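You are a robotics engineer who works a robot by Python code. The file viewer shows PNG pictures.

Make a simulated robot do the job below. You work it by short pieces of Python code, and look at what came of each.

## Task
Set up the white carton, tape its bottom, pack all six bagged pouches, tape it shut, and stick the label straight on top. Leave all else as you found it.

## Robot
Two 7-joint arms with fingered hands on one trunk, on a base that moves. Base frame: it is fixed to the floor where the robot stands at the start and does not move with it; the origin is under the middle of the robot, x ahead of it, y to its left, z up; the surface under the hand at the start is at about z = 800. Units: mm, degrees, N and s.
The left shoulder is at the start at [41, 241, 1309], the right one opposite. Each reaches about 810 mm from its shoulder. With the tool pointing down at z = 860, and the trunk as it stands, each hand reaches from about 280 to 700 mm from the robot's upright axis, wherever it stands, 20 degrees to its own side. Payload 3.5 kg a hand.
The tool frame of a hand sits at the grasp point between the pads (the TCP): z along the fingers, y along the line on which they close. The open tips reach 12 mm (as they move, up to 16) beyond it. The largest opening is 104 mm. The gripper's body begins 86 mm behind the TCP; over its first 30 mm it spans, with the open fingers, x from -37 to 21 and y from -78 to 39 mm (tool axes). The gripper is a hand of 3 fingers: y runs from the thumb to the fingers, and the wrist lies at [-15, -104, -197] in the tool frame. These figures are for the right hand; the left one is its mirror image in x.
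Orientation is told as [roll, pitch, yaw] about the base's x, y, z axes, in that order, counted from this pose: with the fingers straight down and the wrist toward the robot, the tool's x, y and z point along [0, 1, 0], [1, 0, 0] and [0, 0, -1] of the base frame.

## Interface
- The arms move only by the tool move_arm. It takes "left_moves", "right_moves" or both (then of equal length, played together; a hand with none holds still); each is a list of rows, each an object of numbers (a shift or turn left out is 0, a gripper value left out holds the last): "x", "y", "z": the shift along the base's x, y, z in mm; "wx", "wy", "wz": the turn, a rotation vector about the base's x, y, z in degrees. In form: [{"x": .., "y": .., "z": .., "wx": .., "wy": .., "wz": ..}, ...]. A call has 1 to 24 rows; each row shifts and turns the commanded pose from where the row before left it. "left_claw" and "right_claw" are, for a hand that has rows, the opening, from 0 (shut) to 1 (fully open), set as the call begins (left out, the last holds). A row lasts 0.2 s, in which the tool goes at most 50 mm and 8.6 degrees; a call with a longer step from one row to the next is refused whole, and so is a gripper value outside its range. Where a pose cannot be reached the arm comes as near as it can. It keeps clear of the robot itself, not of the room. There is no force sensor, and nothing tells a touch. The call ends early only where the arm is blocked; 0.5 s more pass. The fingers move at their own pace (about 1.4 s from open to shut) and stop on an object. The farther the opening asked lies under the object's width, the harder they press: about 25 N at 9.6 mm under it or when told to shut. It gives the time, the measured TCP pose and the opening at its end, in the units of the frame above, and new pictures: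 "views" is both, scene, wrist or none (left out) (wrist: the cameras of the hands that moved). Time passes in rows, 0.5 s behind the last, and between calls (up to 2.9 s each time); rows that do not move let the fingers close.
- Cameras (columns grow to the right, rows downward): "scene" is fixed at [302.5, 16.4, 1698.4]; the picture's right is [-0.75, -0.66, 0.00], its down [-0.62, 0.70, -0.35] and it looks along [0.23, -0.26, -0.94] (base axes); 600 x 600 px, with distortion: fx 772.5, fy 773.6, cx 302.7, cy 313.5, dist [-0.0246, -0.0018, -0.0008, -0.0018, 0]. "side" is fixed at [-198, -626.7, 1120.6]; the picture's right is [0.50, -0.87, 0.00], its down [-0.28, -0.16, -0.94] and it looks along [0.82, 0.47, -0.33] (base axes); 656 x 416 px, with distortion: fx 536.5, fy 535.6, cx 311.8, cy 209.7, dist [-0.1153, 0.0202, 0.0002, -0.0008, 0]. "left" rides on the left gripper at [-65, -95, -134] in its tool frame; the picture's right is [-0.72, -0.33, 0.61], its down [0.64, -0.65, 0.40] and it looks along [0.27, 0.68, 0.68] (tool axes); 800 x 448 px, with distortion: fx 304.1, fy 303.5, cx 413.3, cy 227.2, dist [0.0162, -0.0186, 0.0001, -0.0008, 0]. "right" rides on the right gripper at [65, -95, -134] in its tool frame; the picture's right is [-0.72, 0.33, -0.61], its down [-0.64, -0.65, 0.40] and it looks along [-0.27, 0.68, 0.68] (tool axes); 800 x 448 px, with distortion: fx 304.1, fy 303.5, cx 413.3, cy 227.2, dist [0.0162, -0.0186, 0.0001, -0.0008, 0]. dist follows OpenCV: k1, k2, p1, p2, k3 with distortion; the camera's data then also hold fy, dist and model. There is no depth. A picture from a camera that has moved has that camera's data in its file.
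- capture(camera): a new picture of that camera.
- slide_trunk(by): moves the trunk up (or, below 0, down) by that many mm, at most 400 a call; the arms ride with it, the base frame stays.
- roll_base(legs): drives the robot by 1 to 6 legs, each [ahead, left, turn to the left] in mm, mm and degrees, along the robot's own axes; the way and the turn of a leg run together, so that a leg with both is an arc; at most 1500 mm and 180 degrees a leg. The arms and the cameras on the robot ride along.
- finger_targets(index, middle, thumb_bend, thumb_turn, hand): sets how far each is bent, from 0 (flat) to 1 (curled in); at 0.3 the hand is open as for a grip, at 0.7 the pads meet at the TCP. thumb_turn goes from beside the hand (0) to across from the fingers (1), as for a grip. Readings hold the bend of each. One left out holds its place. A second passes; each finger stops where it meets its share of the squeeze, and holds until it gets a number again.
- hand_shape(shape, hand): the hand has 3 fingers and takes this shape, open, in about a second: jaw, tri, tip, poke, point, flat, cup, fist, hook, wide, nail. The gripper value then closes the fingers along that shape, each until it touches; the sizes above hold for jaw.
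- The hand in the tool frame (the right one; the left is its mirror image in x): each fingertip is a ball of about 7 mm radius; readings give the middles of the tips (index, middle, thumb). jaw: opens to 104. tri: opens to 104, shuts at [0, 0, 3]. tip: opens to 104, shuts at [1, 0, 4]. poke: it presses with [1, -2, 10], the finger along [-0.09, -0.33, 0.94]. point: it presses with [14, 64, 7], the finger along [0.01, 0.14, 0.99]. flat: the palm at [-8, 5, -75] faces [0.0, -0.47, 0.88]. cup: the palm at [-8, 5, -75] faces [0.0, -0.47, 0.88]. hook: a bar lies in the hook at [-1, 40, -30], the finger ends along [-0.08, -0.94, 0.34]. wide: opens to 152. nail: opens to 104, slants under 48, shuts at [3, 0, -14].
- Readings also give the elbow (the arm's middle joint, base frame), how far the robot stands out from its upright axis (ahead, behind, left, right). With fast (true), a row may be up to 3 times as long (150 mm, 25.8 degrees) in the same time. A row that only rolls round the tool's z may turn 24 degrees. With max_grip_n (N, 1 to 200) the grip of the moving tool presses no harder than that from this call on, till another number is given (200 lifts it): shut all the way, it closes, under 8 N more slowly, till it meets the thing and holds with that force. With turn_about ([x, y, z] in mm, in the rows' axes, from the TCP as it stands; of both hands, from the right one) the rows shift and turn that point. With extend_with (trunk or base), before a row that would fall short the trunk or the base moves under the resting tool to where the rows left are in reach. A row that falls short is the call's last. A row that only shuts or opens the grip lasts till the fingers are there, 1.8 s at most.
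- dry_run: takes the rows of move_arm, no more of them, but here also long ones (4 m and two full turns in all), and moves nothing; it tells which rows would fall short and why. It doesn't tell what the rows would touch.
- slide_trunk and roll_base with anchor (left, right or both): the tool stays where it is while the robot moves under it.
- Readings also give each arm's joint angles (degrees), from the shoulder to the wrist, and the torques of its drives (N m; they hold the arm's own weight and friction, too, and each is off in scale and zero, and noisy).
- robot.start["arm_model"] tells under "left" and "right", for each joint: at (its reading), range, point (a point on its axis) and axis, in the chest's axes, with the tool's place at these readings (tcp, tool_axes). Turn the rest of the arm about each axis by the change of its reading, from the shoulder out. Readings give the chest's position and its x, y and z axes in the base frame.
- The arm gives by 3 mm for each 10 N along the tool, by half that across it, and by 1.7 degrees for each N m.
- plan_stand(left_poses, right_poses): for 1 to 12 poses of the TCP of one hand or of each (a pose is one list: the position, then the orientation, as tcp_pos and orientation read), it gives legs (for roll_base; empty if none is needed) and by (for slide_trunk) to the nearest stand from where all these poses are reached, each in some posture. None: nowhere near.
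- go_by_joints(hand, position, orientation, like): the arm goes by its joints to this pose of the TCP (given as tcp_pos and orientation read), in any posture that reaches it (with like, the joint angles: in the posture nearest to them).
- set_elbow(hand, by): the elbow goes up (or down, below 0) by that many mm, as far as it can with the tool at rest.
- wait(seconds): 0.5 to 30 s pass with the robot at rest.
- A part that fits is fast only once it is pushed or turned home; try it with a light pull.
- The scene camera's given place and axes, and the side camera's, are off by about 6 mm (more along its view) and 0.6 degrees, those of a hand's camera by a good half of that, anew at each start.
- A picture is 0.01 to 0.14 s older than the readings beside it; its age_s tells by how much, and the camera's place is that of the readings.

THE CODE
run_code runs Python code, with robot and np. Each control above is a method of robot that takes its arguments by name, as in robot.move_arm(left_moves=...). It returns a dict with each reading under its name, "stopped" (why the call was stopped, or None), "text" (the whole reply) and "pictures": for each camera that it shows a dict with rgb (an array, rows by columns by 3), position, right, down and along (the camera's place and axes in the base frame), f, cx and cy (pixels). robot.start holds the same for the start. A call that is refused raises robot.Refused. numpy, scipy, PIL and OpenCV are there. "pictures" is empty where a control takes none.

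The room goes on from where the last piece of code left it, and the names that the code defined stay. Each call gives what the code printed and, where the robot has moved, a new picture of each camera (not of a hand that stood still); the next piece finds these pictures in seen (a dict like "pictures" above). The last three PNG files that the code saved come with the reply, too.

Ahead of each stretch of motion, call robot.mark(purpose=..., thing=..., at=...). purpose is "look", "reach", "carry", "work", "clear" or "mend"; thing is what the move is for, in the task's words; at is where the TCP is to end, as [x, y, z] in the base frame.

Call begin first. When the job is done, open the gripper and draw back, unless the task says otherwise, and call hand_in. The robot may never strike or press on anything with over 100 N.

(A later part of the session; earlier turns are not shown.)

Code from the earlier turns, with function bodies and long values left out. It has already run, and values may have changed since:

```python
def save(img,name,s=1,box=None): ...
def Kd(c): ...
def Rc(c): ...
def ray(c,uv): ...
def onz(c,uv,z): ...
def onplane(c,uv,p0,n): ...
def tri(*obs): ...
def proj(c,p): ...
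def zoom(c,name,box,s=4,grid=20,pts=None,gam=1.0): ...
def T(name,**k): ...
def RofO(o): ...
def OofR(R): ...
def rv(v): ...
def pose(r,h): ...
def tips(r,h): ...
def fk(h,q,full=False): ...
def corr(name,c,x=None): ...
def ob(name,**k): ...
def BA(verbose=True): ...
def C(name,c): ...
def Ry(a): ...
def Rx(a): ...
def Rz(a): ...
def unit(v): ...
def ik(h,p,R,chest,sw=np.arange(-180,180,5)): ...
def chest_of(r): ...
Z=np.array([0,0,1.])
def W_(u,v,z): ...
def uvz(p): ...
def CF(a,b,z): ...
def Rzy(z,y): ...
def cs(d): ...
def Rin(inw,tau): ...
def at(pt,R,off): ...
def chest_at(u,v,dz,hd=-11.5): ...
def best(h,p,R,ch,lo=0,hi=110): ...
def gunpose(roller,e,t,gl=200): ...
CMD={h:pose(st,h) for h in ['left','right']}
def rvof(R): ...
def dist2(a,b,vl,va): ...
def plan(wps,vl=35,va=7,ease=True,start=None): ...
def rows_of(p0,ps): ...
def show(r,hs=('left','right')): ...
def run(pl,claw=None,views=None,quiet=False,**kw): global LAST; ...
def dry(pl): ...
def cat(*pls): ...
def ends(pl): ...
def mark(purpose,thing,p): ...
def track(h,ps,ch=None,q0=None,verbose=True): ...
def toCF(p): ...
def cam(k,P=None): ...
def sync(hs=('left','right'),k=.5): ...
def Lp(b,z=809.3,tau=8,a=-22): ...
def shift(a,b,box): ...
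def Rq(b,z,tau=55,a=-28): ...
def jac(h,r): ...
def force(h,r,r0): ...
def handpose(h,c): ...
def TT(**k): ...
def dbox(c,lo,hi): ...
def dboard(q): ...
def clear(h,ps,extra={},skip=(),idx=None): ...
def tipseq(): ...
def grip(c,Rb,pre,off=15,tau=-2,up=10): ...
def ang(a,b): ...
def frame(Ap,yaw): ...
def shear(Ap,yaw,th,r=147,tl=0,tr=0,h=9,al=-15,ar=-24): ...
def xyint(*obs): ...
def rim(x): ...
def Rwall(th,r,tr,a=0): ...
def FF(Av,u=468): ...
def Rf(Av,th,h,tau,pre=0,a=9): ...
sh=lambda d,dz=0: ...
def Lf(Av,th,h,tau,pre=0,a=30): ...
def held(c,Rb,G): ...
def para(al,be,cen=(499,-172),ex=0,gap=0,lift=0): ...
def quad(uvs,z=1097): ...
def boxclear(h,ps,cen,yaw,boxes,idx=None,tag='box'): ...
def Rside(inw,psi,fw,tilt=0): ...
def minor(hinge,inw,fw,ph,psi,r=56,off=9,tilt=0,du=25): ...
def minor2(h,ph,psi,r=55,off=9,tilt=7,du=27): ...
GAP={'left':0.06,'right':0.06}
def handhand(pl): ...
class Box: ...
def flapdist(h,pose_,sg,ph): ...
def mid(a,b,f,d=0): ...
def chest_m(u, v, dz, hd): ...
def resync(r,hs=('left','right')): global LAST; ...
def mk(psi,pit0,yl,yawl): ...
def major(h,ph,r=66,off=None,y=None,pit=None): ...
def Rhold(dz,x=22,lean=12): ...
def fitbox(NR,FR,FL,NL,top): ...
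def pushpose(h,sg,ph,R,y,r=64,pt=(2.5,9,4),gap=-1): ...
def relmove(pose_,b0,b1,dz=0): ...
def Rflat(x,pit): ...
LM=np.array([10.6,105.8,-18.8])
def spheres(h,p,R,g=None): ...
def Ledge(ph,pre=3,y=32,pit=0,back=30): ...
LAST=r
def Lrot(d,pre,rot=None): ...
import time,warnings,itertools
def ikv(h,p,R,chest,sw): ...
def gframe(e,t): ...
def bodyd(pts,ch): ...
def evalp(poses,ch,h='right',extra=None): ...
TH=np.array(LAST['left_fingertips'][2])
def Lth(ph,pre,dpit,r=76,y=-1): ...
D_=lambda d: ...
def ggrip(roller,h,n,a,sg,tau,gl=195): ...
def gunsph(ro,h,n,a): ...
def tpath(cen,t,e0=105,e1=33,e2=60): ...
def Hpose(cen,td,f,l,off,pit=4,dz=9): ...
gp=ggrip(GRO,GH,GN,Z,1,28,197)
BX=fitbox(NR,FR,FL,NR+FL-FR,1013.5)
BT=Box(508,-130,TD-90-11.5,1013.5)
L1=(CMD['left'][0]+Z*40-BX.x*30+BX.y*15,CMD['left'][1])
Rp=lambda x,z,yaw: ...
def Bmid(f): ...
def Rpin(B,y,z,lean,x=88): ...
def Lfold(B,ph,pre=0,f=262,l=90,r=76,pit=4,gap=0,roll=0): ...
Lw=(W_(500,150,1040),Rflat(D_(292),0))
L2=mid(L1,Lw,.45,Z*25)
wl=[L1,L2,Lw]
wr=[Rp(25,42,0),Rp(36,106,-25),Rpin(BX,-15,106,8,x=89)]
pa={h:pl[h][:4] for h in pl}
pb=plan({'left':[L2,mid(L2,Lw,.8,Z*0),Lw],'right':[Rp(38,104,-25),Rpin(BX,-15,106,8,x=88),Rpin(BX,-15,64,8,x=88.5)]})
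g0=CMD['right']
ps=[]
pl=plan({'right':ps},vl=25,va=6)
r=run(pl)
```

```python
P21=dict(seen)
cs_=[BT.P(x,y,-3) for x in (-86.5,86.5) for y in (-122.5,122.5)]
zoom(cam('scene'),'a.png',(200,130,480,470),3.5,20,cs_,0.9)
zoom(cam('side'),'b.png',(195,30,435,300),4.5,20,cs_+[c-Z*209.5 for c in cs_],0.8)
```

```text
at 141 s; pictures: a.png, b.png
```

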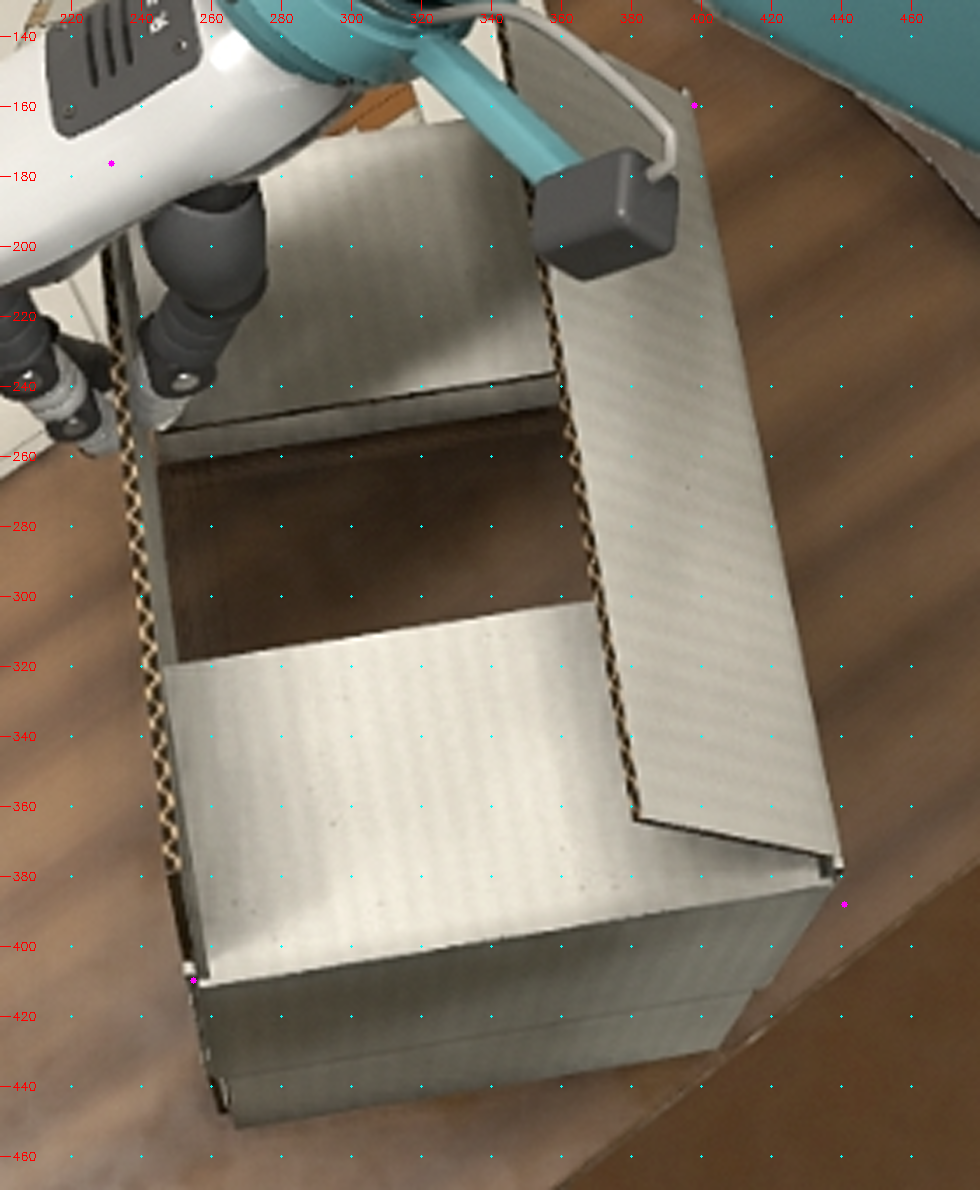

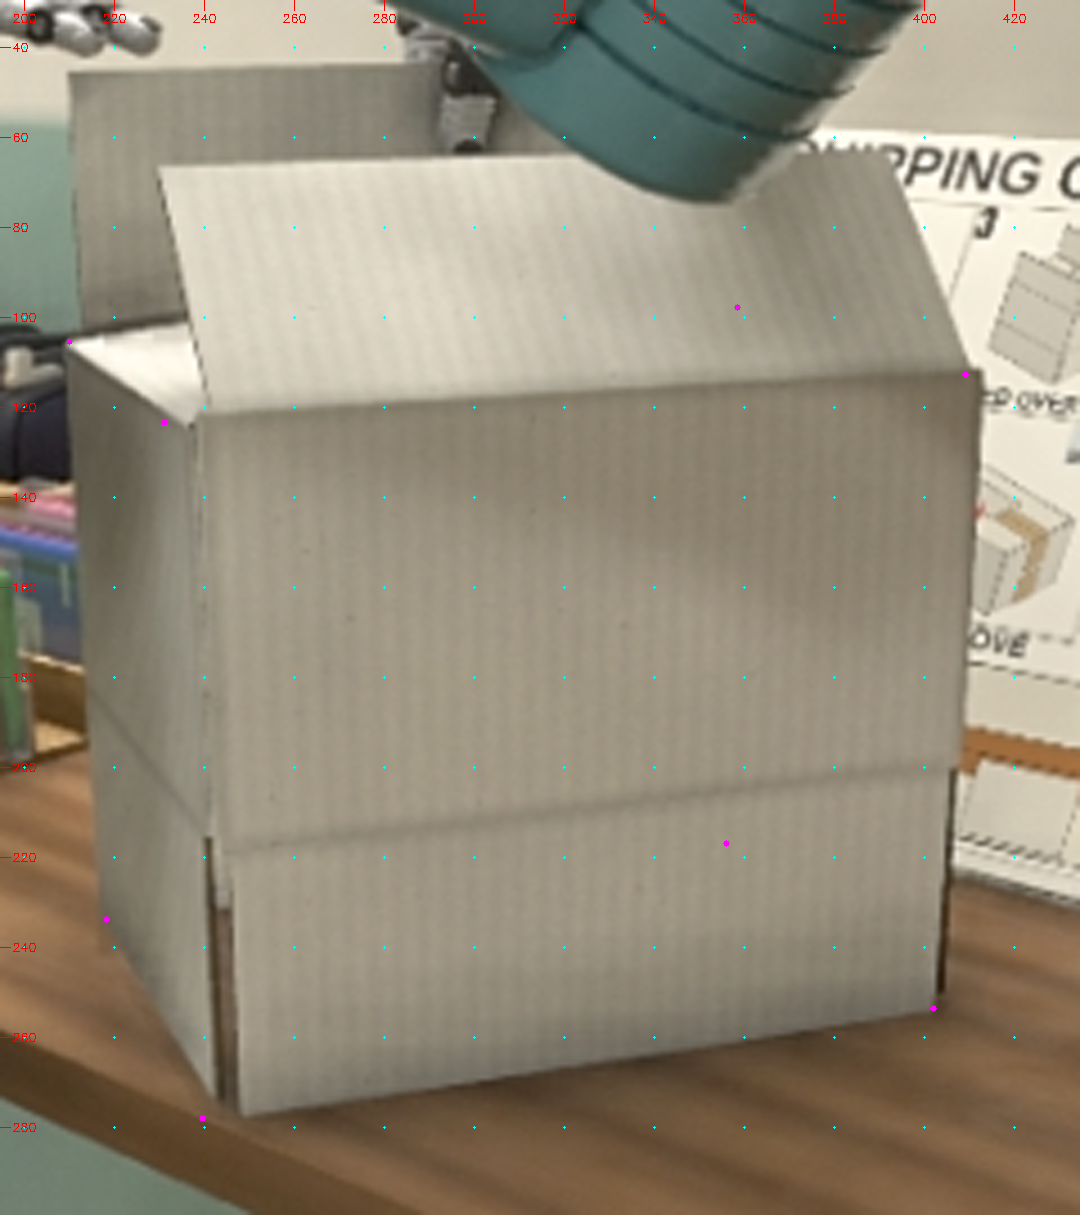

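```python
cS=cam('scene');cD=cam('side')
a_,e=tri((cS,(440.5,380.5)),(cD,(239.5,122)));b_,e2=tri((cS,(253,411.5)),(cD,(209.5,105.5)));c_,e3=tri((cS,(398.5,156.5)),(cD,(412.5,111.5)))
print([BT.loc(p).round(1) for p in (a_,b_,c_)],e,e2,e3)
BX=fitbox(c_,c_+b_-a_,b_,a_,1013.5)
def Rpr(B,ph,pre=0,r=55,l=-28,yaw=-35,lean=22):
    c,s=cs(ph);pt=B.P(-85+r*s-9*c,l,-1.5+r*c+9*s-pre);y=rv(Z*yaw)@B.x;cl,sl=cs(lean)
    return at(pt,Rzy(-Z*cl+y*sl,y*cl+Z*sl),(0,0,4))
cen=BX.P(0,0,0);t=BX.y;ps=[];ex=[]
for ro,e in tpath(cen,t):
    h,n,a=gframe(e,t);ps.append(ggrip(ro,h,n,a,1,28,197));ex.append(np.array([ro+h*293+n*35]))
F=264
Lp=[Lfold(BX,-3,f=F,gap=25,roll=24),Lfold(BX,45,f=F,roll=12),Lfold(BX,90,f=F)];H=[Lfold(BX,90,f=F),Lfold(BX,90,f=F+10,r=20,pit=14)]
Rq=[Rpr(BX,44),Rpr(BX,90)]
out=[]
for u,v,hd in itertools.product((-50,-30,-10),(-160,-130,-100,-70),(0,5,10,15)):
    A=max((round(min(evalp([gp],chest_m(u,v,dz,hd-11.5))[0],evalp(Lp,chest_m(u,v,dz,hd-11.5),'left')[0],evalp(Rq,chest_m(u,v,dz,hd-11.5))[0])),dz) for dz in (-130,-160,-190))
    Bq=max((round(min(evalp(ps,chest_m(u,v,dz,hd-11.5),extra=ex)[0],evalp(H,chest_m(u,v,dz,hd-11.5),'left')[0])),dz) for dz in (0,-30,-60,-90,-120,-150))
    out.append((min(A[0],Bq[0]),u,v,hd,A,Bq))
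out.sort(reverse=True)
for o in out[:10]: print(o)
```

```text
[array([-87.7, 113.9,  -2.2]), array([ 88.4, 123.4,  -3.4]), array([ -87.9, -126.3,   -1.6])] [1.7 1.7] [0.6 0.6] [0.8 0.8]
box [ 509.4 -130.5 1011. ] 49.8 angle 86.9 [[ -90.8 -122.9   -1.6]
 [  85.4 -117.2   -2.8]
 [  90.8  122.9   -3.4]
 [ -85.4  117.2   -2.2]]
(19, -10, -160, 0, (19, -190), (19, 0))
(18, -30, -160, 5, (18, -190), (25, -60))
(17, -10, -130, 0, (17, -190), (20, 0))
(17, -50, -160, 10, (17, -190), (18, -90))
(16, -30, -130, 5, (16, -190), (25, -30))
(16, -50, -130, 10, (16, -190), (18, -90))
(15, -10, -100, 0, (15, -160), (22, 0))
(15, -10, -160, 5, (15, -130), (19, 0))
(15, -30, -100, 5, (15, -160), (25, -30))
(14, -10, -70, 0, (14, -160), (27, 0))
at 141 s; pictures: none, as the robot has not moved
```

```python
p0,R0=CMD['right']
up=[(p0-Z*1.5,R0),(p0-Z*1.5,R0),(p0+Z*8,R0),(p0+Z*30,R0),(p0+Z*50,R0)]
mark('clear','upright long flap of the white carton',up[-1][0])
r=run({'right':up},claw={'right':.25},max_grip_n=200)
d=Rz(np.radians(3.25))@(W_(-30,-135,0)-np.array([1.6,-.5,0]))
mark('reach','long bottom flaps of the white carton',Rpr(BX,44)[0])
r=robot.roll_base(legs=[[round(d[0]),round(d[1]),-6.3]],anchor='left');resync(r);print(r['stopped'],r['robot x, y, heading'] if 'robot x, y, heading' in r else r['text']);show(r)
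r=robot.slide_trunk(by=-130,anchor='both');resync(r);print(r['stopped']);show(r);print(chest_of(r),chest_m(-30,-135,-180,-6.5))
```

```text
right uvz [ 565.2  -62.  1127.8] xyz [ 541.5 -173.4 1127.8] err [-0.3 -1.1 -1.2] [ 7.7  3.4 48. ] gap 24.6 q [69, 32, -34, 88, 75, -92, -6]
None [-55.7, -124.6, -6.2]
left uvz [ 499.3  150.3 1040. ] xyz [ 519.2   47.7 1040. ] err [0. 0. 0.] [0. 0. 0.] gap 95.8 q [66, 51, -59, 70, 132, -63, -75]
right uvz [ 524.  -258.7 1128.5] xyz [ 461.9 -358.  1128.5] err [0. 0. 0.] [0. 0. 0.] gap 24.6 q [69, 32, -34, 88, 75, -92, -6]
None
left uvz [ 499.8  150.9 1039.8] xyz [ 519.8   48.2 1039.8] err [0. 0. 0.] [0. 0. 0.] gap 95.8 q [82, 60, -55, 85, 131, -66, -56]
right uvz [ 523.9 -258.9 1128.8] xyz [ 461.8 -358.2 1128.8] err [0. 0. 0.] [0. 0. 0.] gap 24.6 q [91, 30, -30, 87, 81, -106, 4]
(array([  11.7, -133.7, 1133.6]), array([[ 1. ,  0.1,  0.2],
       [-0.1,  1. , -0. ],
       [-0.2,  0. ,  1. ]])) (array([   7.9, -133.6, 1130.3]), array([[ 1. ,  0.1,  0.2],
       [-0.1,  1. , -0. ],
       [-0.2,  0. ,  1. ]]))
at 149 s; pictures: scene, right, side
```

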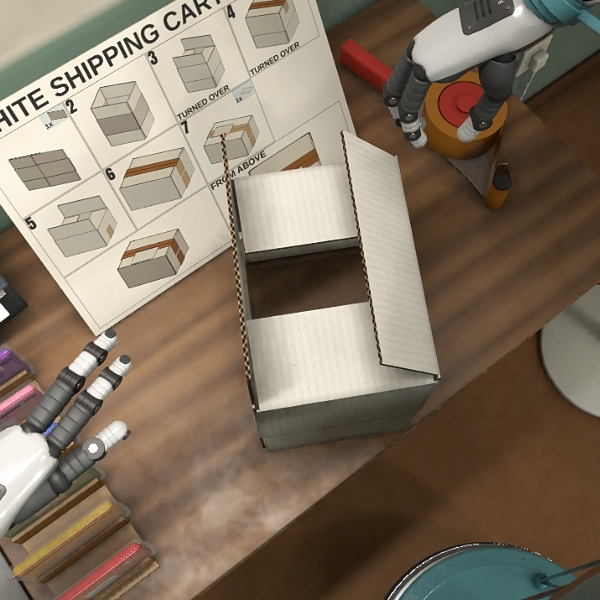

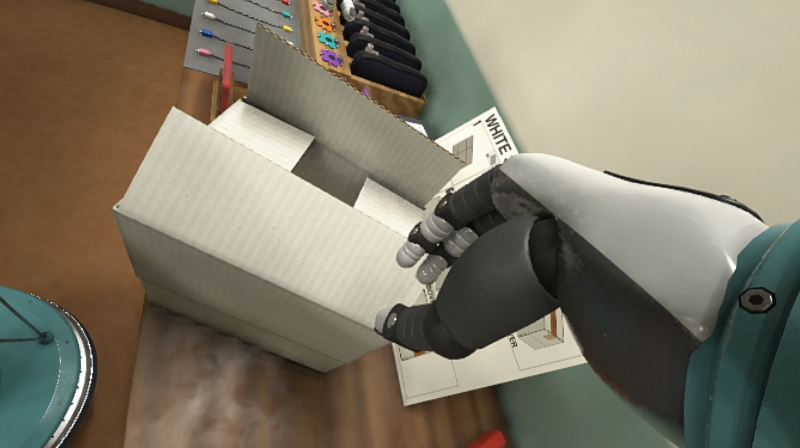

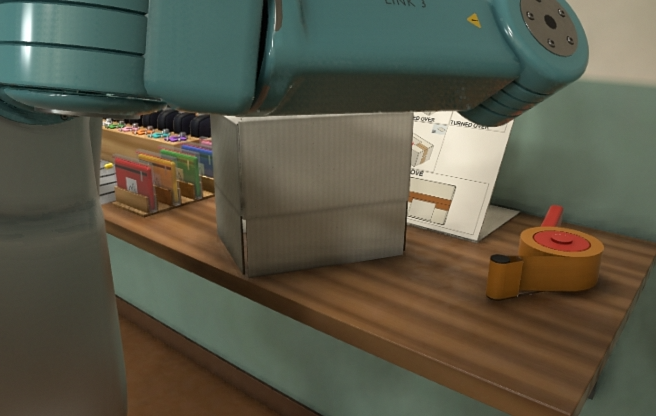

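```python
R0=np.array([[0,1,0],[1,0,0],[0,0,-1.]]).T
import types
def gl(co):
    s=set(co.co_names)
    for c in co.co_consts:
        if isinstance(c,types.CodeType): s|=gl(c)
    return s
G=globals();used={}
for k,f in list(G.items()):
    if isinstance(f,types.FunctionType) and f.__globals__ is G:
        for n_ in gl(f.__code__):
            if n_ in G and not callable(G[n_]) and not isinstance(G[n_],types.ModuleType): used.setdefault(n_,[]).append(k)
print({k:v[:4] for k,v in used.items()})
resync(LAST);print([BX.loc(t).round() for t in tips(LAST,'right')],uvz(CMD['left'][0]+CMD['left'][1]@LM),rvof(CMD['left'][1]@Lw[1].T))
```

```text
{'S': ['T'], 'L': ['T'], 'Rr': ['T'], 'D': ['T'], 'R0': ['RofO', 'OofR'], 'AM': ['fk'], 'CAL': ['corr', 'BA'], 'OBS': ['ob', 'BA'], 'RAW': ['BA'], 'x': ['BA', 'mk', '_major', 'Rhold'], 'KNOWN': ['BA'], 'LIM': ['ik', 'ikv'], 'Z0': ['ik', 'ikv'], 'WR': ['ik', 'ikv'], 'U': ['W_', 'uvz', 'para', 'D_'], 'V': ['W_', 'uvz', 'sh', 'para'], 'Z': ['W_', 'CF', 'Rin', 'chest_at'], 'A0': ['CF', 'toCF'], 'cb': ['CF', 'toCF'], 'ca': ['CF', 'toCF'], 'st': ['chest_at', 'handpose'], 'CMD': ['plan', 'show', 'run', 'dry'], 'r_': ['plan', 'mk'], 'robot': ['run', 'dry', 'mark'], 'LAST': ['run', 'track', 'sync', 'resync'], 'seen': ['cam'], 'y': ['Rp', 'mk', '_major', 'Rhold'], 'P': ['Rp', 'mk', '_major', 'Rhold'], 'BX': ['Rp', 'flapdist', 'mk', '_major'], 'P0': ['handpose'], 'SPHF': ['spheres'], 'SPH': ['spheres'], 'GAP': ['spheres'], 'SPHC': ['spheres'], 'OBST': ['clear', 'evalp'], 'c1': ['tipseq'], 'c0': ['tipseq'], 'LM': ['shear', 'Ledge'], 'RF': ['shear', 'Rf', 'para'], 'A_t': ['Rwall'], 'yw': ['Rwall', 'FF'], 'R_0': ['sh'], 'LF': ['para'], 'RL0': ['para'], 'fl': ['para'], 'RR0': ['para'], 'fr_': ['para'], 'fw': ['minor2'], 'HG': ['minor2'], 'R': ['relmove'],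 'c': ['relmove'], 'FD': ['Ledge'], 'fd': ['Ledge'], 'cre': ['Lrot'], 'L0': ['Lrot'], 'E0': ['ikv'], 'F0_': ['ikv'], 'SW': ['evalp'], 'Rl': ['Lth'], 'TH': ['Lth', 'Hpose', 'Lfold'], 'BT': ['Bmid']}
[array([-83., -71., 113.]), array([-87., -88., 110.]), array([-127.,  -71.,  113.])] [ 540.7   76.4 1106.5] [-0.3  0.1 -0.5]
at 149 s; pictures: none, as the robot has not moved
```

```python
P22=dict(seen)
cs_=[BX.P(x,y,-3) for x in (-86.5,86.5) for y in (-122.5,122.5)]
zoom(cam('scene'),'a.png',(200,110,480,470),3.5,20,cs_+[BX.P(-85+85*cs(44)[1],y,-1.5+85*cs(44)[0]) for y in (-119,119)]+[BX.P(88,y,83.5) for y in (-119,119)],0.9)
GAP['right']=0.
for yaw,lean in [(-35,22),(-20,30),(-10,35),(-45,30),(0,40)]:
    q=[Rpr(BX,44,-12,yaw=yaw,lean=lean),Rpr(BX,90,yaw=yaw,lean=lean)]
    print(yaw,lean,evalp(q,chest_of(LAST)),flapdist('right',q[0],-1,44),min(flapdist('right',q[1],1,ph) for ph in range(0,91,10)),flapdist('right',q[1],-1,90));handhand({'left':[Lfold(BX,90,f=F)],'right':[q[1]]})
```

```text
-35 22 (np.float64(16.02745843966943), array([16., 18.])) (3, 0) (10, 3) (-5, 2)
hand-hand [30]
-20 30 (np.float64(15.420863866155742), array([15., 17.])) (5, 0) (13, 3) (-6, 2)
hand-hand [32]
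-10 35 (np.float64(18.71583187494963), array([19., 21.])) (6, 0) (16, 0) (-6, 2)
hand-hand [31]
-45 30 (np.float64(9.683369135058342), array([10., 12.])) (4, 0) (12, 3) (-6, 2)
hand-hand [23]
0 40 (np.float64(24.612406127750887), array([25., 27.])) (7, 0) (18, 0) (-7, 2)
hand-hand [30]
at 149 s; pictures: a.png
```

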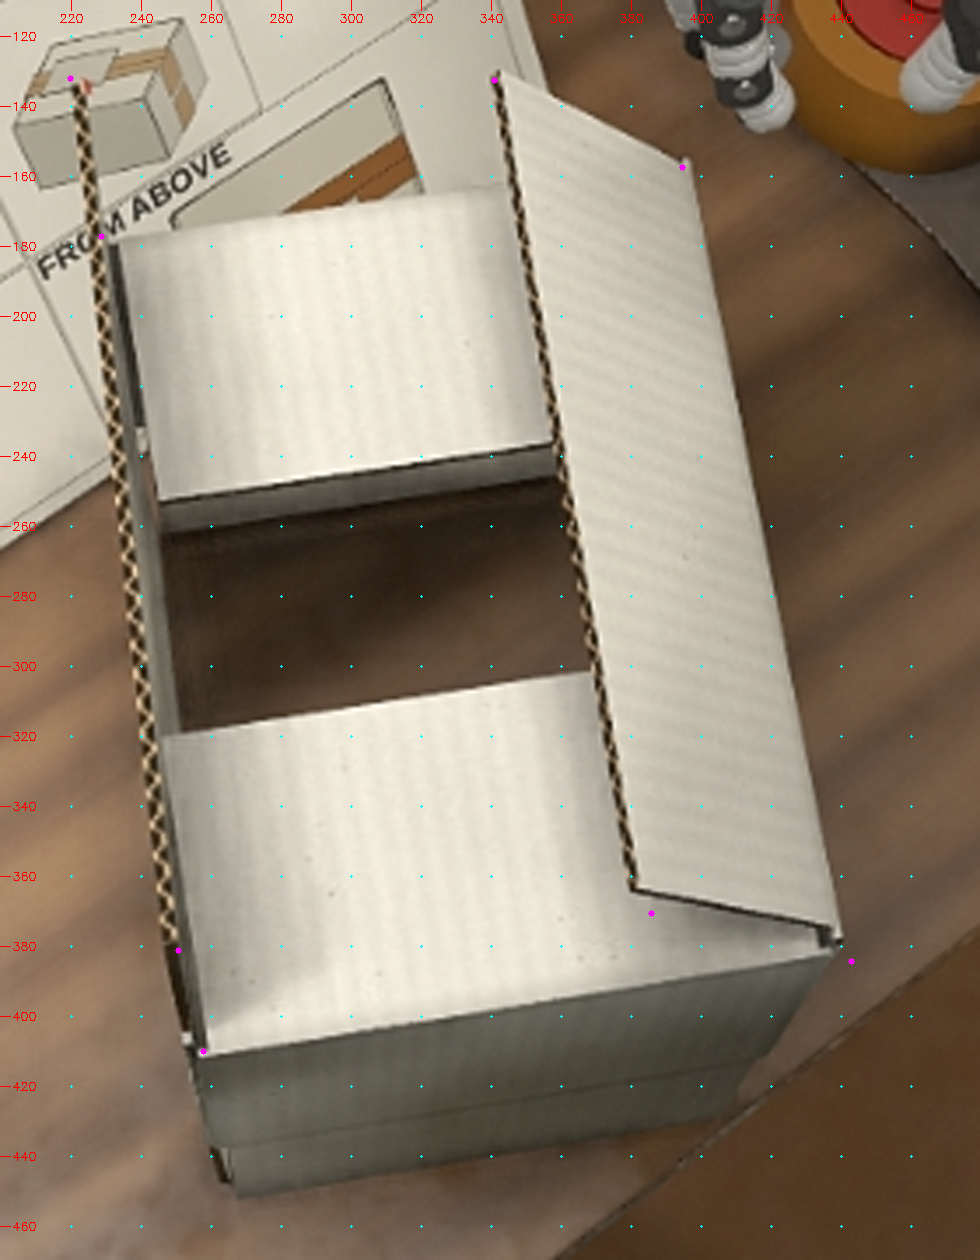

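```python
BX=Box(509.4,-130.5,48.6,1013.5);print(BX.loc(np.array([a_,b_,c_])).round(1))
def Rpr(B,ph,pre=0,r=50,l=-28,yaw=-5,lean=38,gap=0):
    c,s=cs(ph);pt=B.P(-85+r*s-(9+gap)*c,l,-1.5+r*c+(9+gap)*s-pre);y=rv(Z*yaw)@B.x;cl,sl=cs(lean)
    return at(pt,Rzy(-Z*cl+y*sl,y*cl+Z*sl),(0,-8,3))
Lpre=Lfold(BX,-3,f=F,gap=18,roll=24,l=94,r=74)
pa=plan({'left':[mid(CMD['left'],Lpre,.6,Z*8),Lpre],'right':[mid(CMD['right'],Rpr(BX,44,gap=25),.6,Z*10),Rpr(BX,44,gap=12)]})
wr=[Rpr(BX,44,gap=2),Rpr(BX,52,1),Rpr(BX,64,1.5),Rpr(BX,76,1.5),Rpr(BX,86,1.5),Rpr(BX,90,4)]
pb={'right':wr,'left':[Lpre]*len(wr)};pl=cat(pa,pb);print(len(pl['left']))
GAP['right']=.1
print([flapdist('left',p,1,-3)[0] for p in pa['left']],[flapdist('right',p,-1,44)[0] for p in pa['right']]);clear('left',pl['left']);track('left',pa['left']);track('right',pl['right'])
r=dry(pl)
if 'every row' in r['text']:
    mark('work','right long bottom flap of the white carton',wr[-1][0]);r=run(pl,claw={'right':0},max_grip_n=15)
    print([BX.loc(t).round(1) for t in tips(r,'right')],[BX.loc(t).round(1) for t in tips(r,'left')])
```

```text
[[ -87.7  115.5   -2.2]
 [  88.3  124.7   -3.4]
 [ -88.3 -124.7   -1.6]]
13
[78, 61, 44, 27, 11, -4, -8] [72, 67, 59, 50, 36, 18, 7]
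left clear {}
left [(65, 33, 2), (65, 33, 4), (65, 33, 4), (65, 34, 5), (65, 34, 5), (65, 35, 5), (65, 35, 2)] [ 90.  38. -61.  71. 128. -73. -87.]
right [(40, 13, 4), (40, 19, 7), (40, 26, 7), (40, 31, 6), (40, 26, 7), (40, 21, 8), (40, 19, 4), (40, 20, 1), (40, 20, 1), (40, 21, 1), (40, 22, 1), (40, 22, 1), (40, 22, 0)] [ 48.  34. -23. 121.  61. -57.  -0.]
every row is in reach
left fingertips at the last pose, as now bent (base frame): [[493.0, -132.0, 1090.0], [509.0, -149.0, 1098.0], [479.0, -80.0, 1083.0]]
right fingertips at the last pose, as now bent (base frame): [[483.0, -253.0, 1034.0], [494.0, -266.0, 1033.0], [463.0, -281.0, 1009.0]]
left uvz [ 551.9   43.3 1038.8] xyz [ 549.5  -67.6 1038.8] err [ 0.5 -0.1  0.2] [ 0.  -0.1  0.3] gap 95.8 q [88, 37, -56, 71, 125, -75, -85]
right uvz [ 517.8 -170.7 1027. ] xyz [ 473.4 -270.5 1027. ] err [-0.8  0.6  2.7] [ 0.1 -0.1  0.2] gap 0.2 q [49, 34, -23, 121, 61, -58, 0]
[array([-25.8, -22.9,  12.8]), array([-27.8, -38.9,  13.3]), array([-30.9, -29. ,  10.3])] [array([86.1, 50.9, 76.7]), array([84.7, 26. , 83.8]), array([115.5,  94.3,  69.2])]
at 153 s; pictures: scene, right, left, side
```

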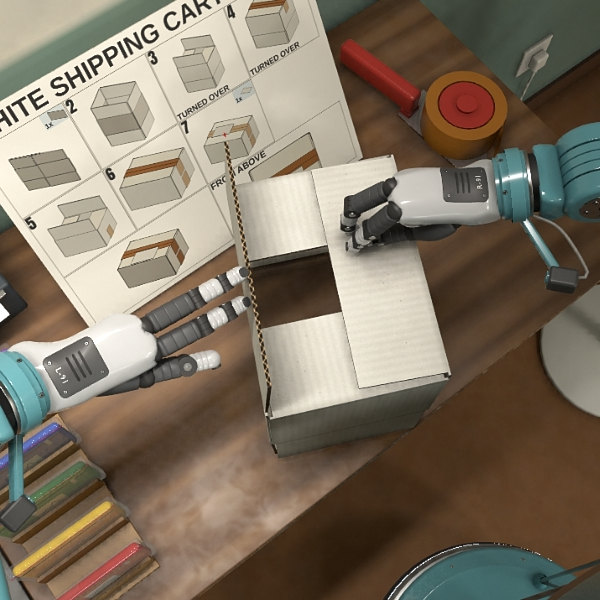

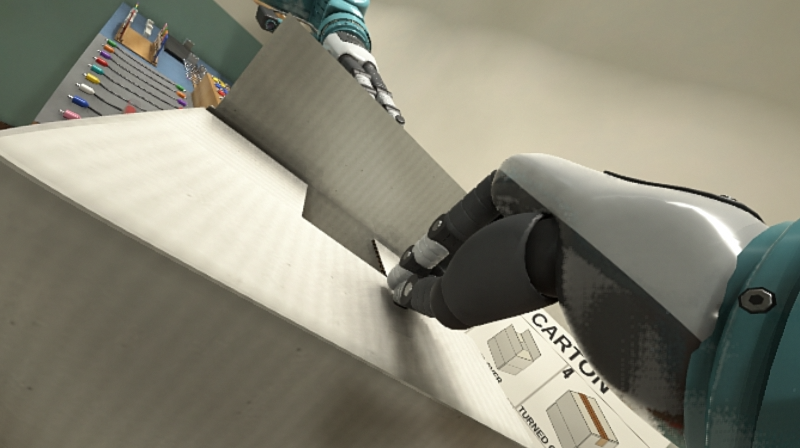

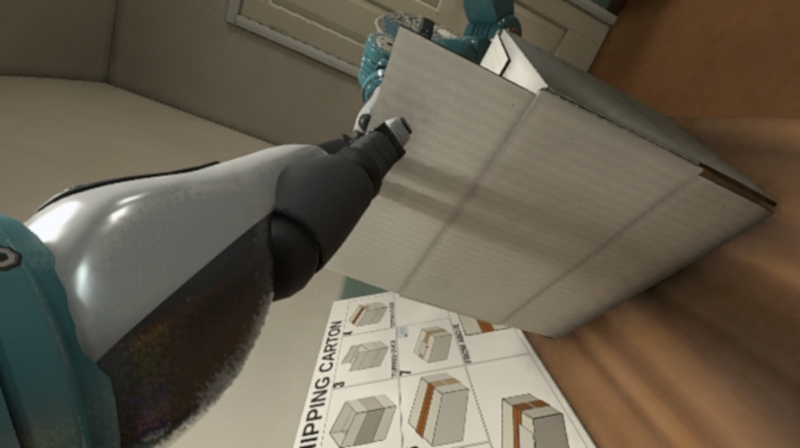

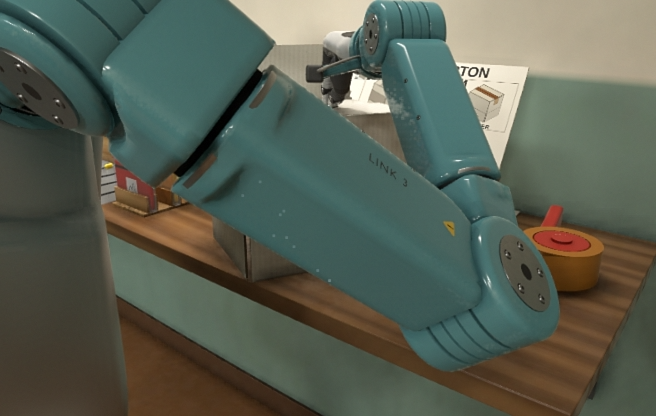

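```python
P23=dict(seen)
cs_=[BX.P(x,y,-3) for x in (-86.5,86.5) for y in (-122.5,122.5)]
zoom(cam('scene'),'a.png',(200,110,480,470),3.5,20,cs_,0.9)
zoom(cam('left'),'b.png',(360,0,640,230),4.5,20,None,0.7)
```

```text
at 153 s; pictures: a.png, b.png
```

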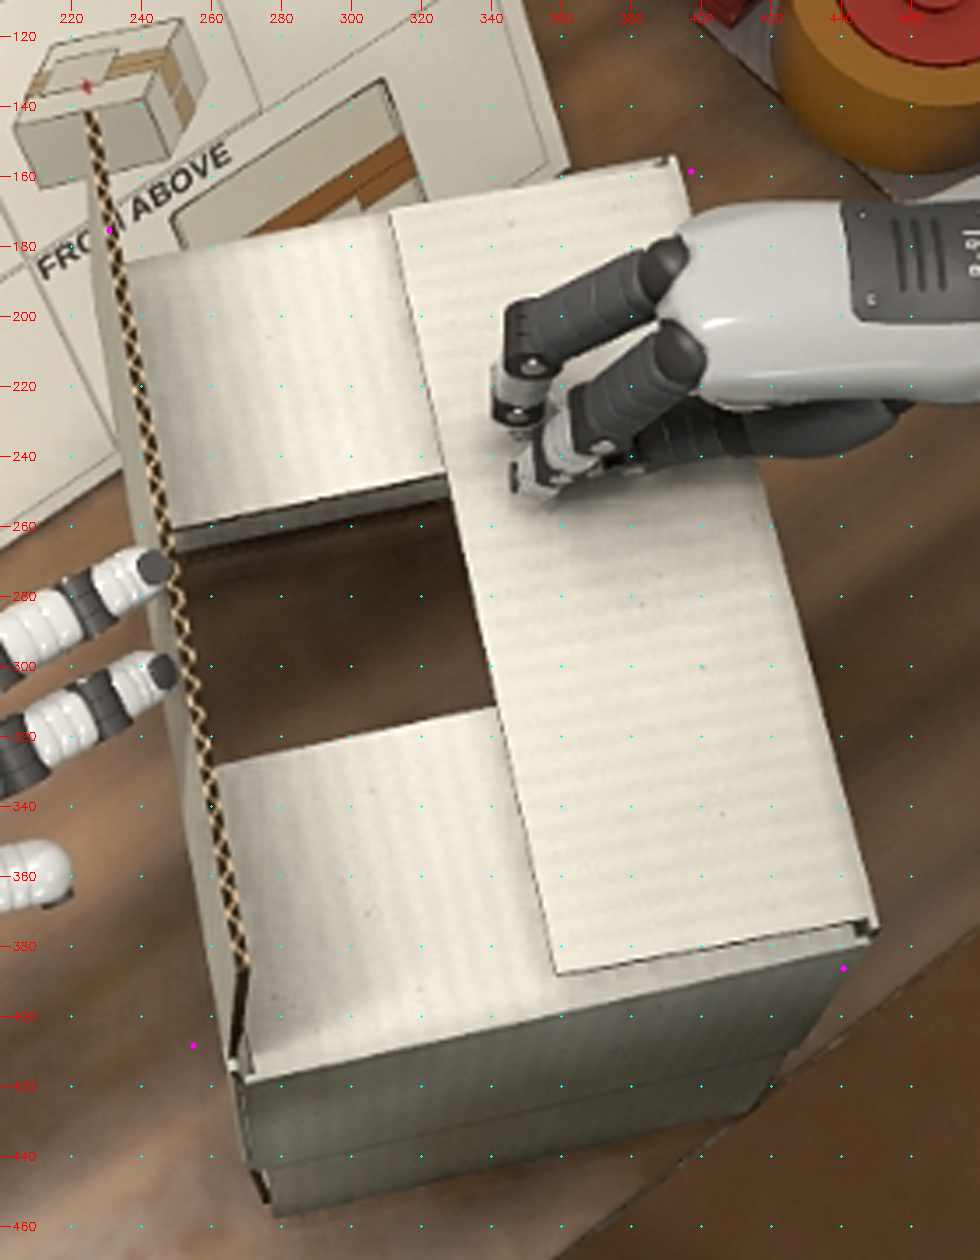

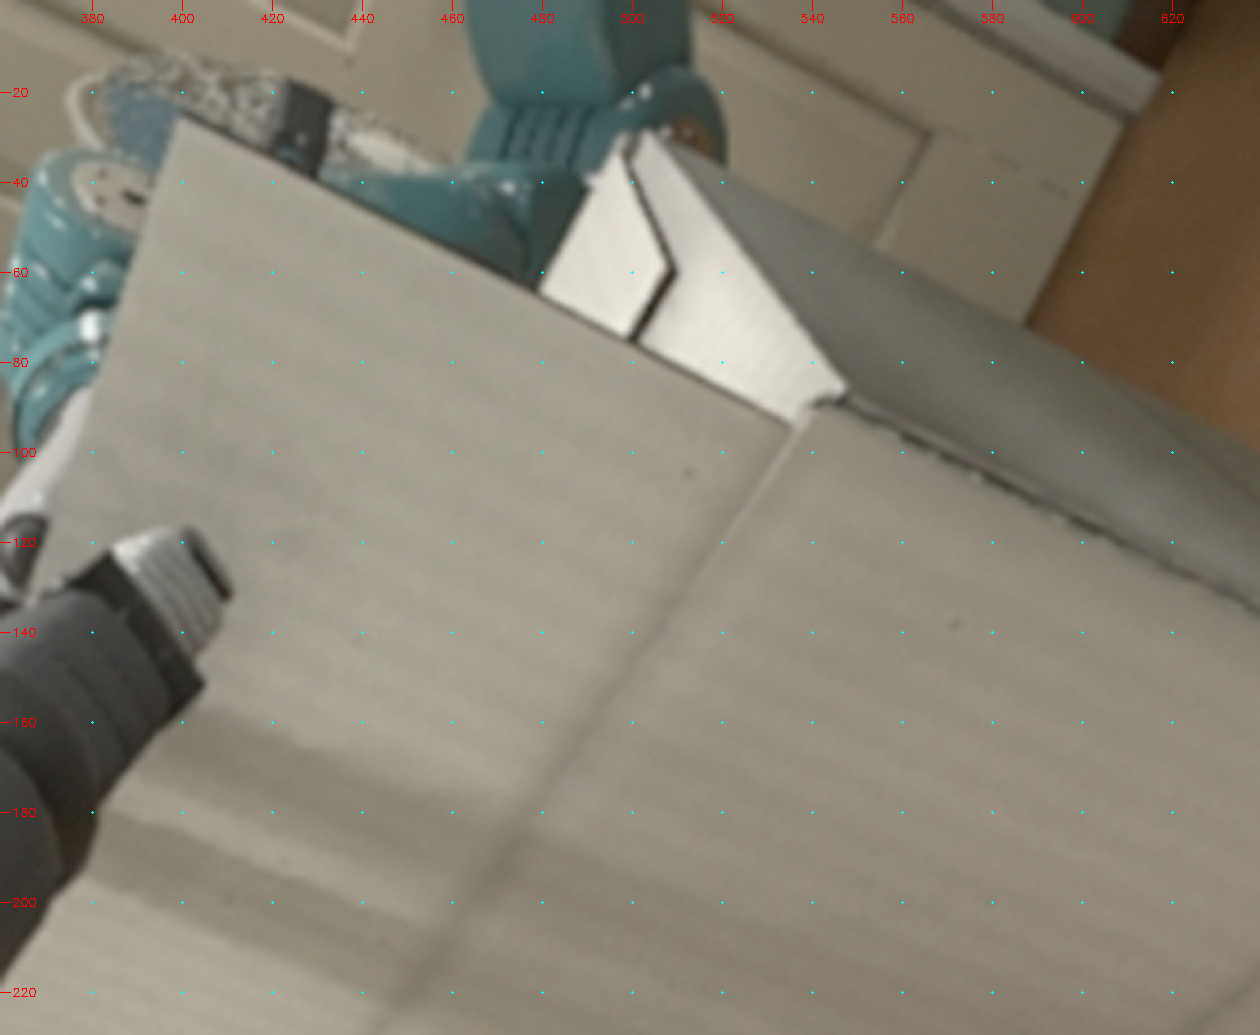

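```python
cS=cam('scene');cL=cam('left')
a_=onz(cS,(451,377),1011);b_=onz(cS,(265.3,418),1010);c_=onz(cS,(393.3,154.3),1011)
print(BX.loc(np.array([a_,b_,c_])).round(1),BX.loc(tri((cS,(265.3,418)),(cL,(543,88.5)))[0]),BX.loc(tri((cS,(269.5,385.5)),(cL,(399.5,25)))[0]),BX.loc(tri((cS,(358.5,387.5)),(cL,(508.5,59.5)))[0]))
yy=unit((a_-c_)*[1,1,0]);cc=uvz((b_+c_)/2);BX=Box(cc[0],cc[1],np.degrees(np.arctan2(yy[1],yy[0]))-90,1013.5);print(cc,BX.yaw,BX.loc(np.array([a_,b_,c_])).round(1))
print('edge',BX.loc(tri((cS,(269.5,385.5)),(cL,(399.5,25)))[0]),[BX.loc(t).round(1) for t in tips(LAST,'left')],[BX.loc(t).round(1) for t in tips(LAST,'right')])
F=267
key=[(0,14,96,76,-7,28),(0,0,96,76,-7,28),(12,0,95,76,-5,26),(25,0,93,76,-3,22),(38,0,91,76,-1,18),(51,0,89,76,1,14),(64,0,88,76,3,10),(77,0,87,75,4,7),(87,0,86,75,5,5)]
wl=[Lfold(BX,ph,pre=min(3,ph/12),f=F,gap=g,l=l,r=r_,pit=pit,roll=ro) for ph,g,l,r_,pit,ro in key]
for k_,(p,R) in zip(key,wl):
    c2,rr=spheres('left',p,R);q=BX.loc(c2);cc_,ss=cs(k_[0]);d=np.array([-ss,0,cc_]);m=np.array([cc_,0,ss]);o=np.array([85,0,-1.5])
    e=dbox(np.stack([(q-o)@d,q[:,1],(q-o)@m],-1),(0,-118,-1.5),(85,118,1.5))-rr;e[2]=99
    print(k_[0],[BX.loc(p+R@np.array(t)).round() for t in LAST['left_fingertips']],e.min().round(),e.argmin())
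handhand({'left':wl,'right':[CMD['right']]*len(wl)});track('left',wl)
```

```text
[[ -97.8  115.1   -2.5]
 [  77.8  132.6   -3.5]
 [ -83.2 -127.5   -2.5]] [ 77.9 132.5  -2.3] [ 70.6 126.8  84.1] [-10.5 114.9  -1.1]
[ 505.9 -131.6 1010.5] 52.04603929620603 [[ -88.2  118.    -2.5]
 [  88.2  125.    -3.5]
 [ -88.2 -125.    -2.5]]
edge [ 80.6 119.7  84.1] [array([91.6, 43. , 76.7]), array([88.6, 18.2, 83.8]), array([123.4,  84.5,  69.2])] [array([-24.6, -24. ,  12.8]), array([-27.5, -39.9,  13.3]), array([-30.1, -29.8,  10.3])]
0 [array([76., 58., 90.]), array([ 73.,  34., 100.]), array([108.,  97.,  73.])] -1.0 0
0 [array([62., 58., 90.]), array([ 59.,  34., 100.]), array([94., 97., 73.])] -7.0 3
12 [array([46., 56., 87.]), array([44., 32., 96.]), array([78., 96., 72.])] -8.0 3
25 [array([30., 53., 79.]), array([28., 28., 87.]), array([61., 94., 68.])] -10.0 3
38 [array([14., 50., 68.]), array([13., 24., 73.]), array([45., 92., 60.])] -10.0 3
51 [array([ 1., 47., 54.]), array([-0., 21., 58.]), array([31., 90., 49.])] -10.0 3
64 [array([-10.,  45.,  37.]), array([-11.,  20.,  39.]), array([20., 89., 36.])] -10.0 3
77 [array([-16.,  44.,  19.]), array([-18.,  19.,  20.]), array([13., 88., 20.])] -10.0 3
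87 [array([-20.,  44.,   5.]), array([-21.,  18.,   4.]), array([10., 87.,  7.])] -9.0 3
hand-hand [96, 85, 71, 54, 39, 28, 27, 28, 29]
left [(60, 31, 7), (60, 33, 3), (60, 36, 5), (60, 40, 7), (60, 44, 6), (60, 47, 5), (60, 47, 4), (60, 46, 1), (60, 46, 1)] [ 74.  32. -53.  89. 111. -69. -57.]
at 153 s; pictures: none, as the robot has not moved
```

```python
def edgechk(B,ph,ps):
    c2,rr=spheres('left',*ps);q=B.loc(c2);cc_,ss=cs(ph);d=np.array([-ss,0,cc_]);m=np.array([cc_,0,ss]);o=np.array([85,0,-1.5])
    e=dbox(np.stack([(q-o)@d,q[:,1],(q-o)@m],-1),(0,-118,-1.5),(85,118,1.5))-rr;e[2]=99;return e.min().round(),e.argmin()
key=[(0,30,92,78,-6,38),(0,18,95,79,-8,48),(0,2,96,79,-8,50),(12,0,95,79,-7,50),(25,0,93,79,-6,47),(38,0,91,79,-5,42),(51,0,89,78,-3,35),(64,0,88,77,0,27),(77,0,87,76,3,18),(87,0,86,75,4,10)]
wl=[Lfold(BX,ph,pre=min(2,ph/20),f=F,gap=g,l=l,r=r_,pit=pit,roll=ro) for ph,g,l,r_,pit,ro in key]
for k_,ps_ in zip(key,wl): print(k_[0],[BX.loc(ps_[0]+ps_[1]@np.array(t)).round() for t in LAST['left_fingertips']],edgechk(BX,k_[0],ps_))
pl=plan({'left':wl},vl=22,va=8,ease=False);Rp2=(CMD['right'][0]-Z*3,CMD['right'][1]);pl['right']=[Rp2]*len(pl['left'])
handhand(pl);track('left',pl['left']);clear('left',pl['left']);r=dry(pl)
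```

```text
0 [array([91., 56., 95.]), array([ 87.,  35., 109.]), array([124.,  92.,  75.])] (np.float64(2.0), np.int64(0))
0 [array([ 77.,  64., 100.]), array([ 72.,  45., 117.]), array([112.,  95.,  76.])] (np.float64(8.0), np.int64(0))
0 [array([ 61.,  65., 100.]), array([ 56.,  47., 118.]), array([96., 96., 76.])] (np.float64(5.0), np.int64(3))
12 [array([42., 64., 99.]), array([ 37.,  45., 117.]), array([77., 95., 75.])] (np.float64(6.0), np.int64(3))
25 [array([25., 60., 94.]), array([ 21.,  41., 110.]), array([60., 93., 71.])] (np.float64(6.0), np.int64(3))
38 [array([10., 56., 83.]), array([ 6., 35., 98.]), array([43., 91., 63.])] (np.float64(5.0), np.int64(3))
51 [array([-2., 51., 68.]), array([-5., 29., 80.]), array([30., 90., 51.])] (np.float64(3.0), np.int64(3))
64 [array([-12.,  47.,  49.]), array([-14.,  23.,  57.]), array([19., 89., 37.])] (np.float64(-1.0), np.int64(3))
77 [array([-17.,  45.,  26.]), array([-19.,  19.,  31.]), array([12., 88., 21.])] (np.float64(-4.0), np.int64(3))
87 [array([-20.,  43.,   9.]), array([-21.,  18.,  10.]), array([10., 87.,  8.])] (np.float64(-7.0), np.int64(3))
hand-hand [105, 110, 111, 104, 90, 75, 58, 44, 32, 26, 26, 27]
left [(60, 36, 6), (60, 31, 7), (60, 29, 6), (60, 30, 4), (60, 33, 5), (60, 38, 6), (60, 42, 6), (60, 46, 7), (60, 48, 7), (60, 49, 7), (60, 50, 5), (60, 48, 3)] [ 74.  33. -53.  91. 110. -66. -60.]
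left clear {}
every row is in reach
left fingertips at the last pose, as now bent (base frame): [[424.0, -219.0, 1022.0], [443.0, -236.0, 1025.0], [407.0, -168.0, 1022.0]]
right fingertips at the last pose, as now bent (base frame): [[474.0, -264.0, 1020.0], [484.0, -276.0, 1020.0], [475.0, -273.0, 1018.0]]
at 153 s; pictures: scene, side
```

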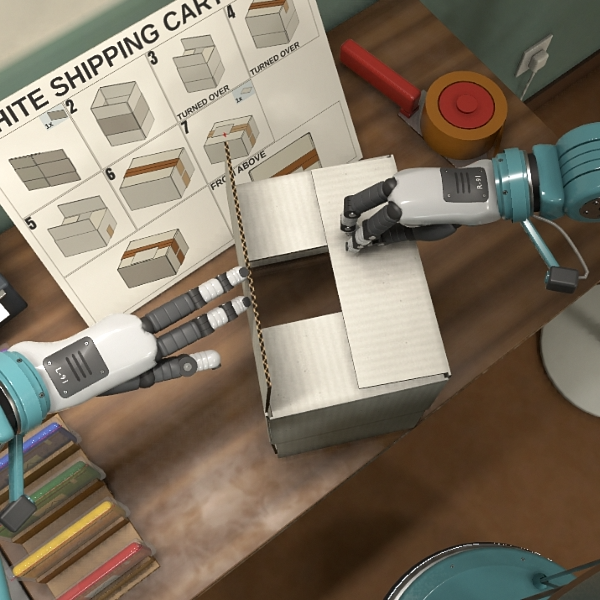

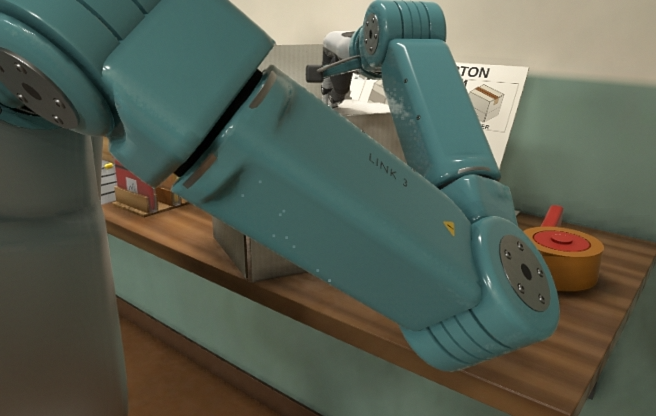

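```python
pl['left']=[(p-Z*(2 if 1<i<8 else 0),R) for i,(p,R) in enumerate(pl['left'])]
mark('work','left long bottom flap of the white carton',pl['left'][-1][0]);r=run(pl)
print([BX.loc(t).round(1) for t in tips(r,'right')],[BX.loc(t).round(1) for t in tips(r,'left')])
c=robot.capture(camera='scene')['pictures']['scene'];cS=corr('scene',c)
zoom(cS,'a.png',(200,110,480,470),3.5,20,[BX.P(x,y,-3) for x in (-88,0,88) for y in (-122,122)],0.9)
```

```text
left uvz [485.7 -55.4 970.7] xyz [ 464.9 -151.1  970.7] err [ 0.4 -2.1  7.1] [-1.9  0.9  0.1] gap 0.2 q [81, 36, -64, 90, 121, -59, -64]
right uvz [ 516.6 -171.7 1023.3] xyz [ 472.  -271.2 1023.3] err [-2.2 -0.1  2. ] [ 0.2 -0.1  0.3] gap 0.2 q [48, 34, -23, 121, 61, -57, 0]
[array([-24.9, -22.8,   9.2]), array([-27.7, -39.4,  10. ]), array([-30.3, -30.1,   9.2])] [array([-19.6,  43.5,  19.6]), array([-19.3,  17.1,  21.7]), array([11.5, 87.9, 16.8])]
at 156 s; pictures: scene, left, side, a.png
```

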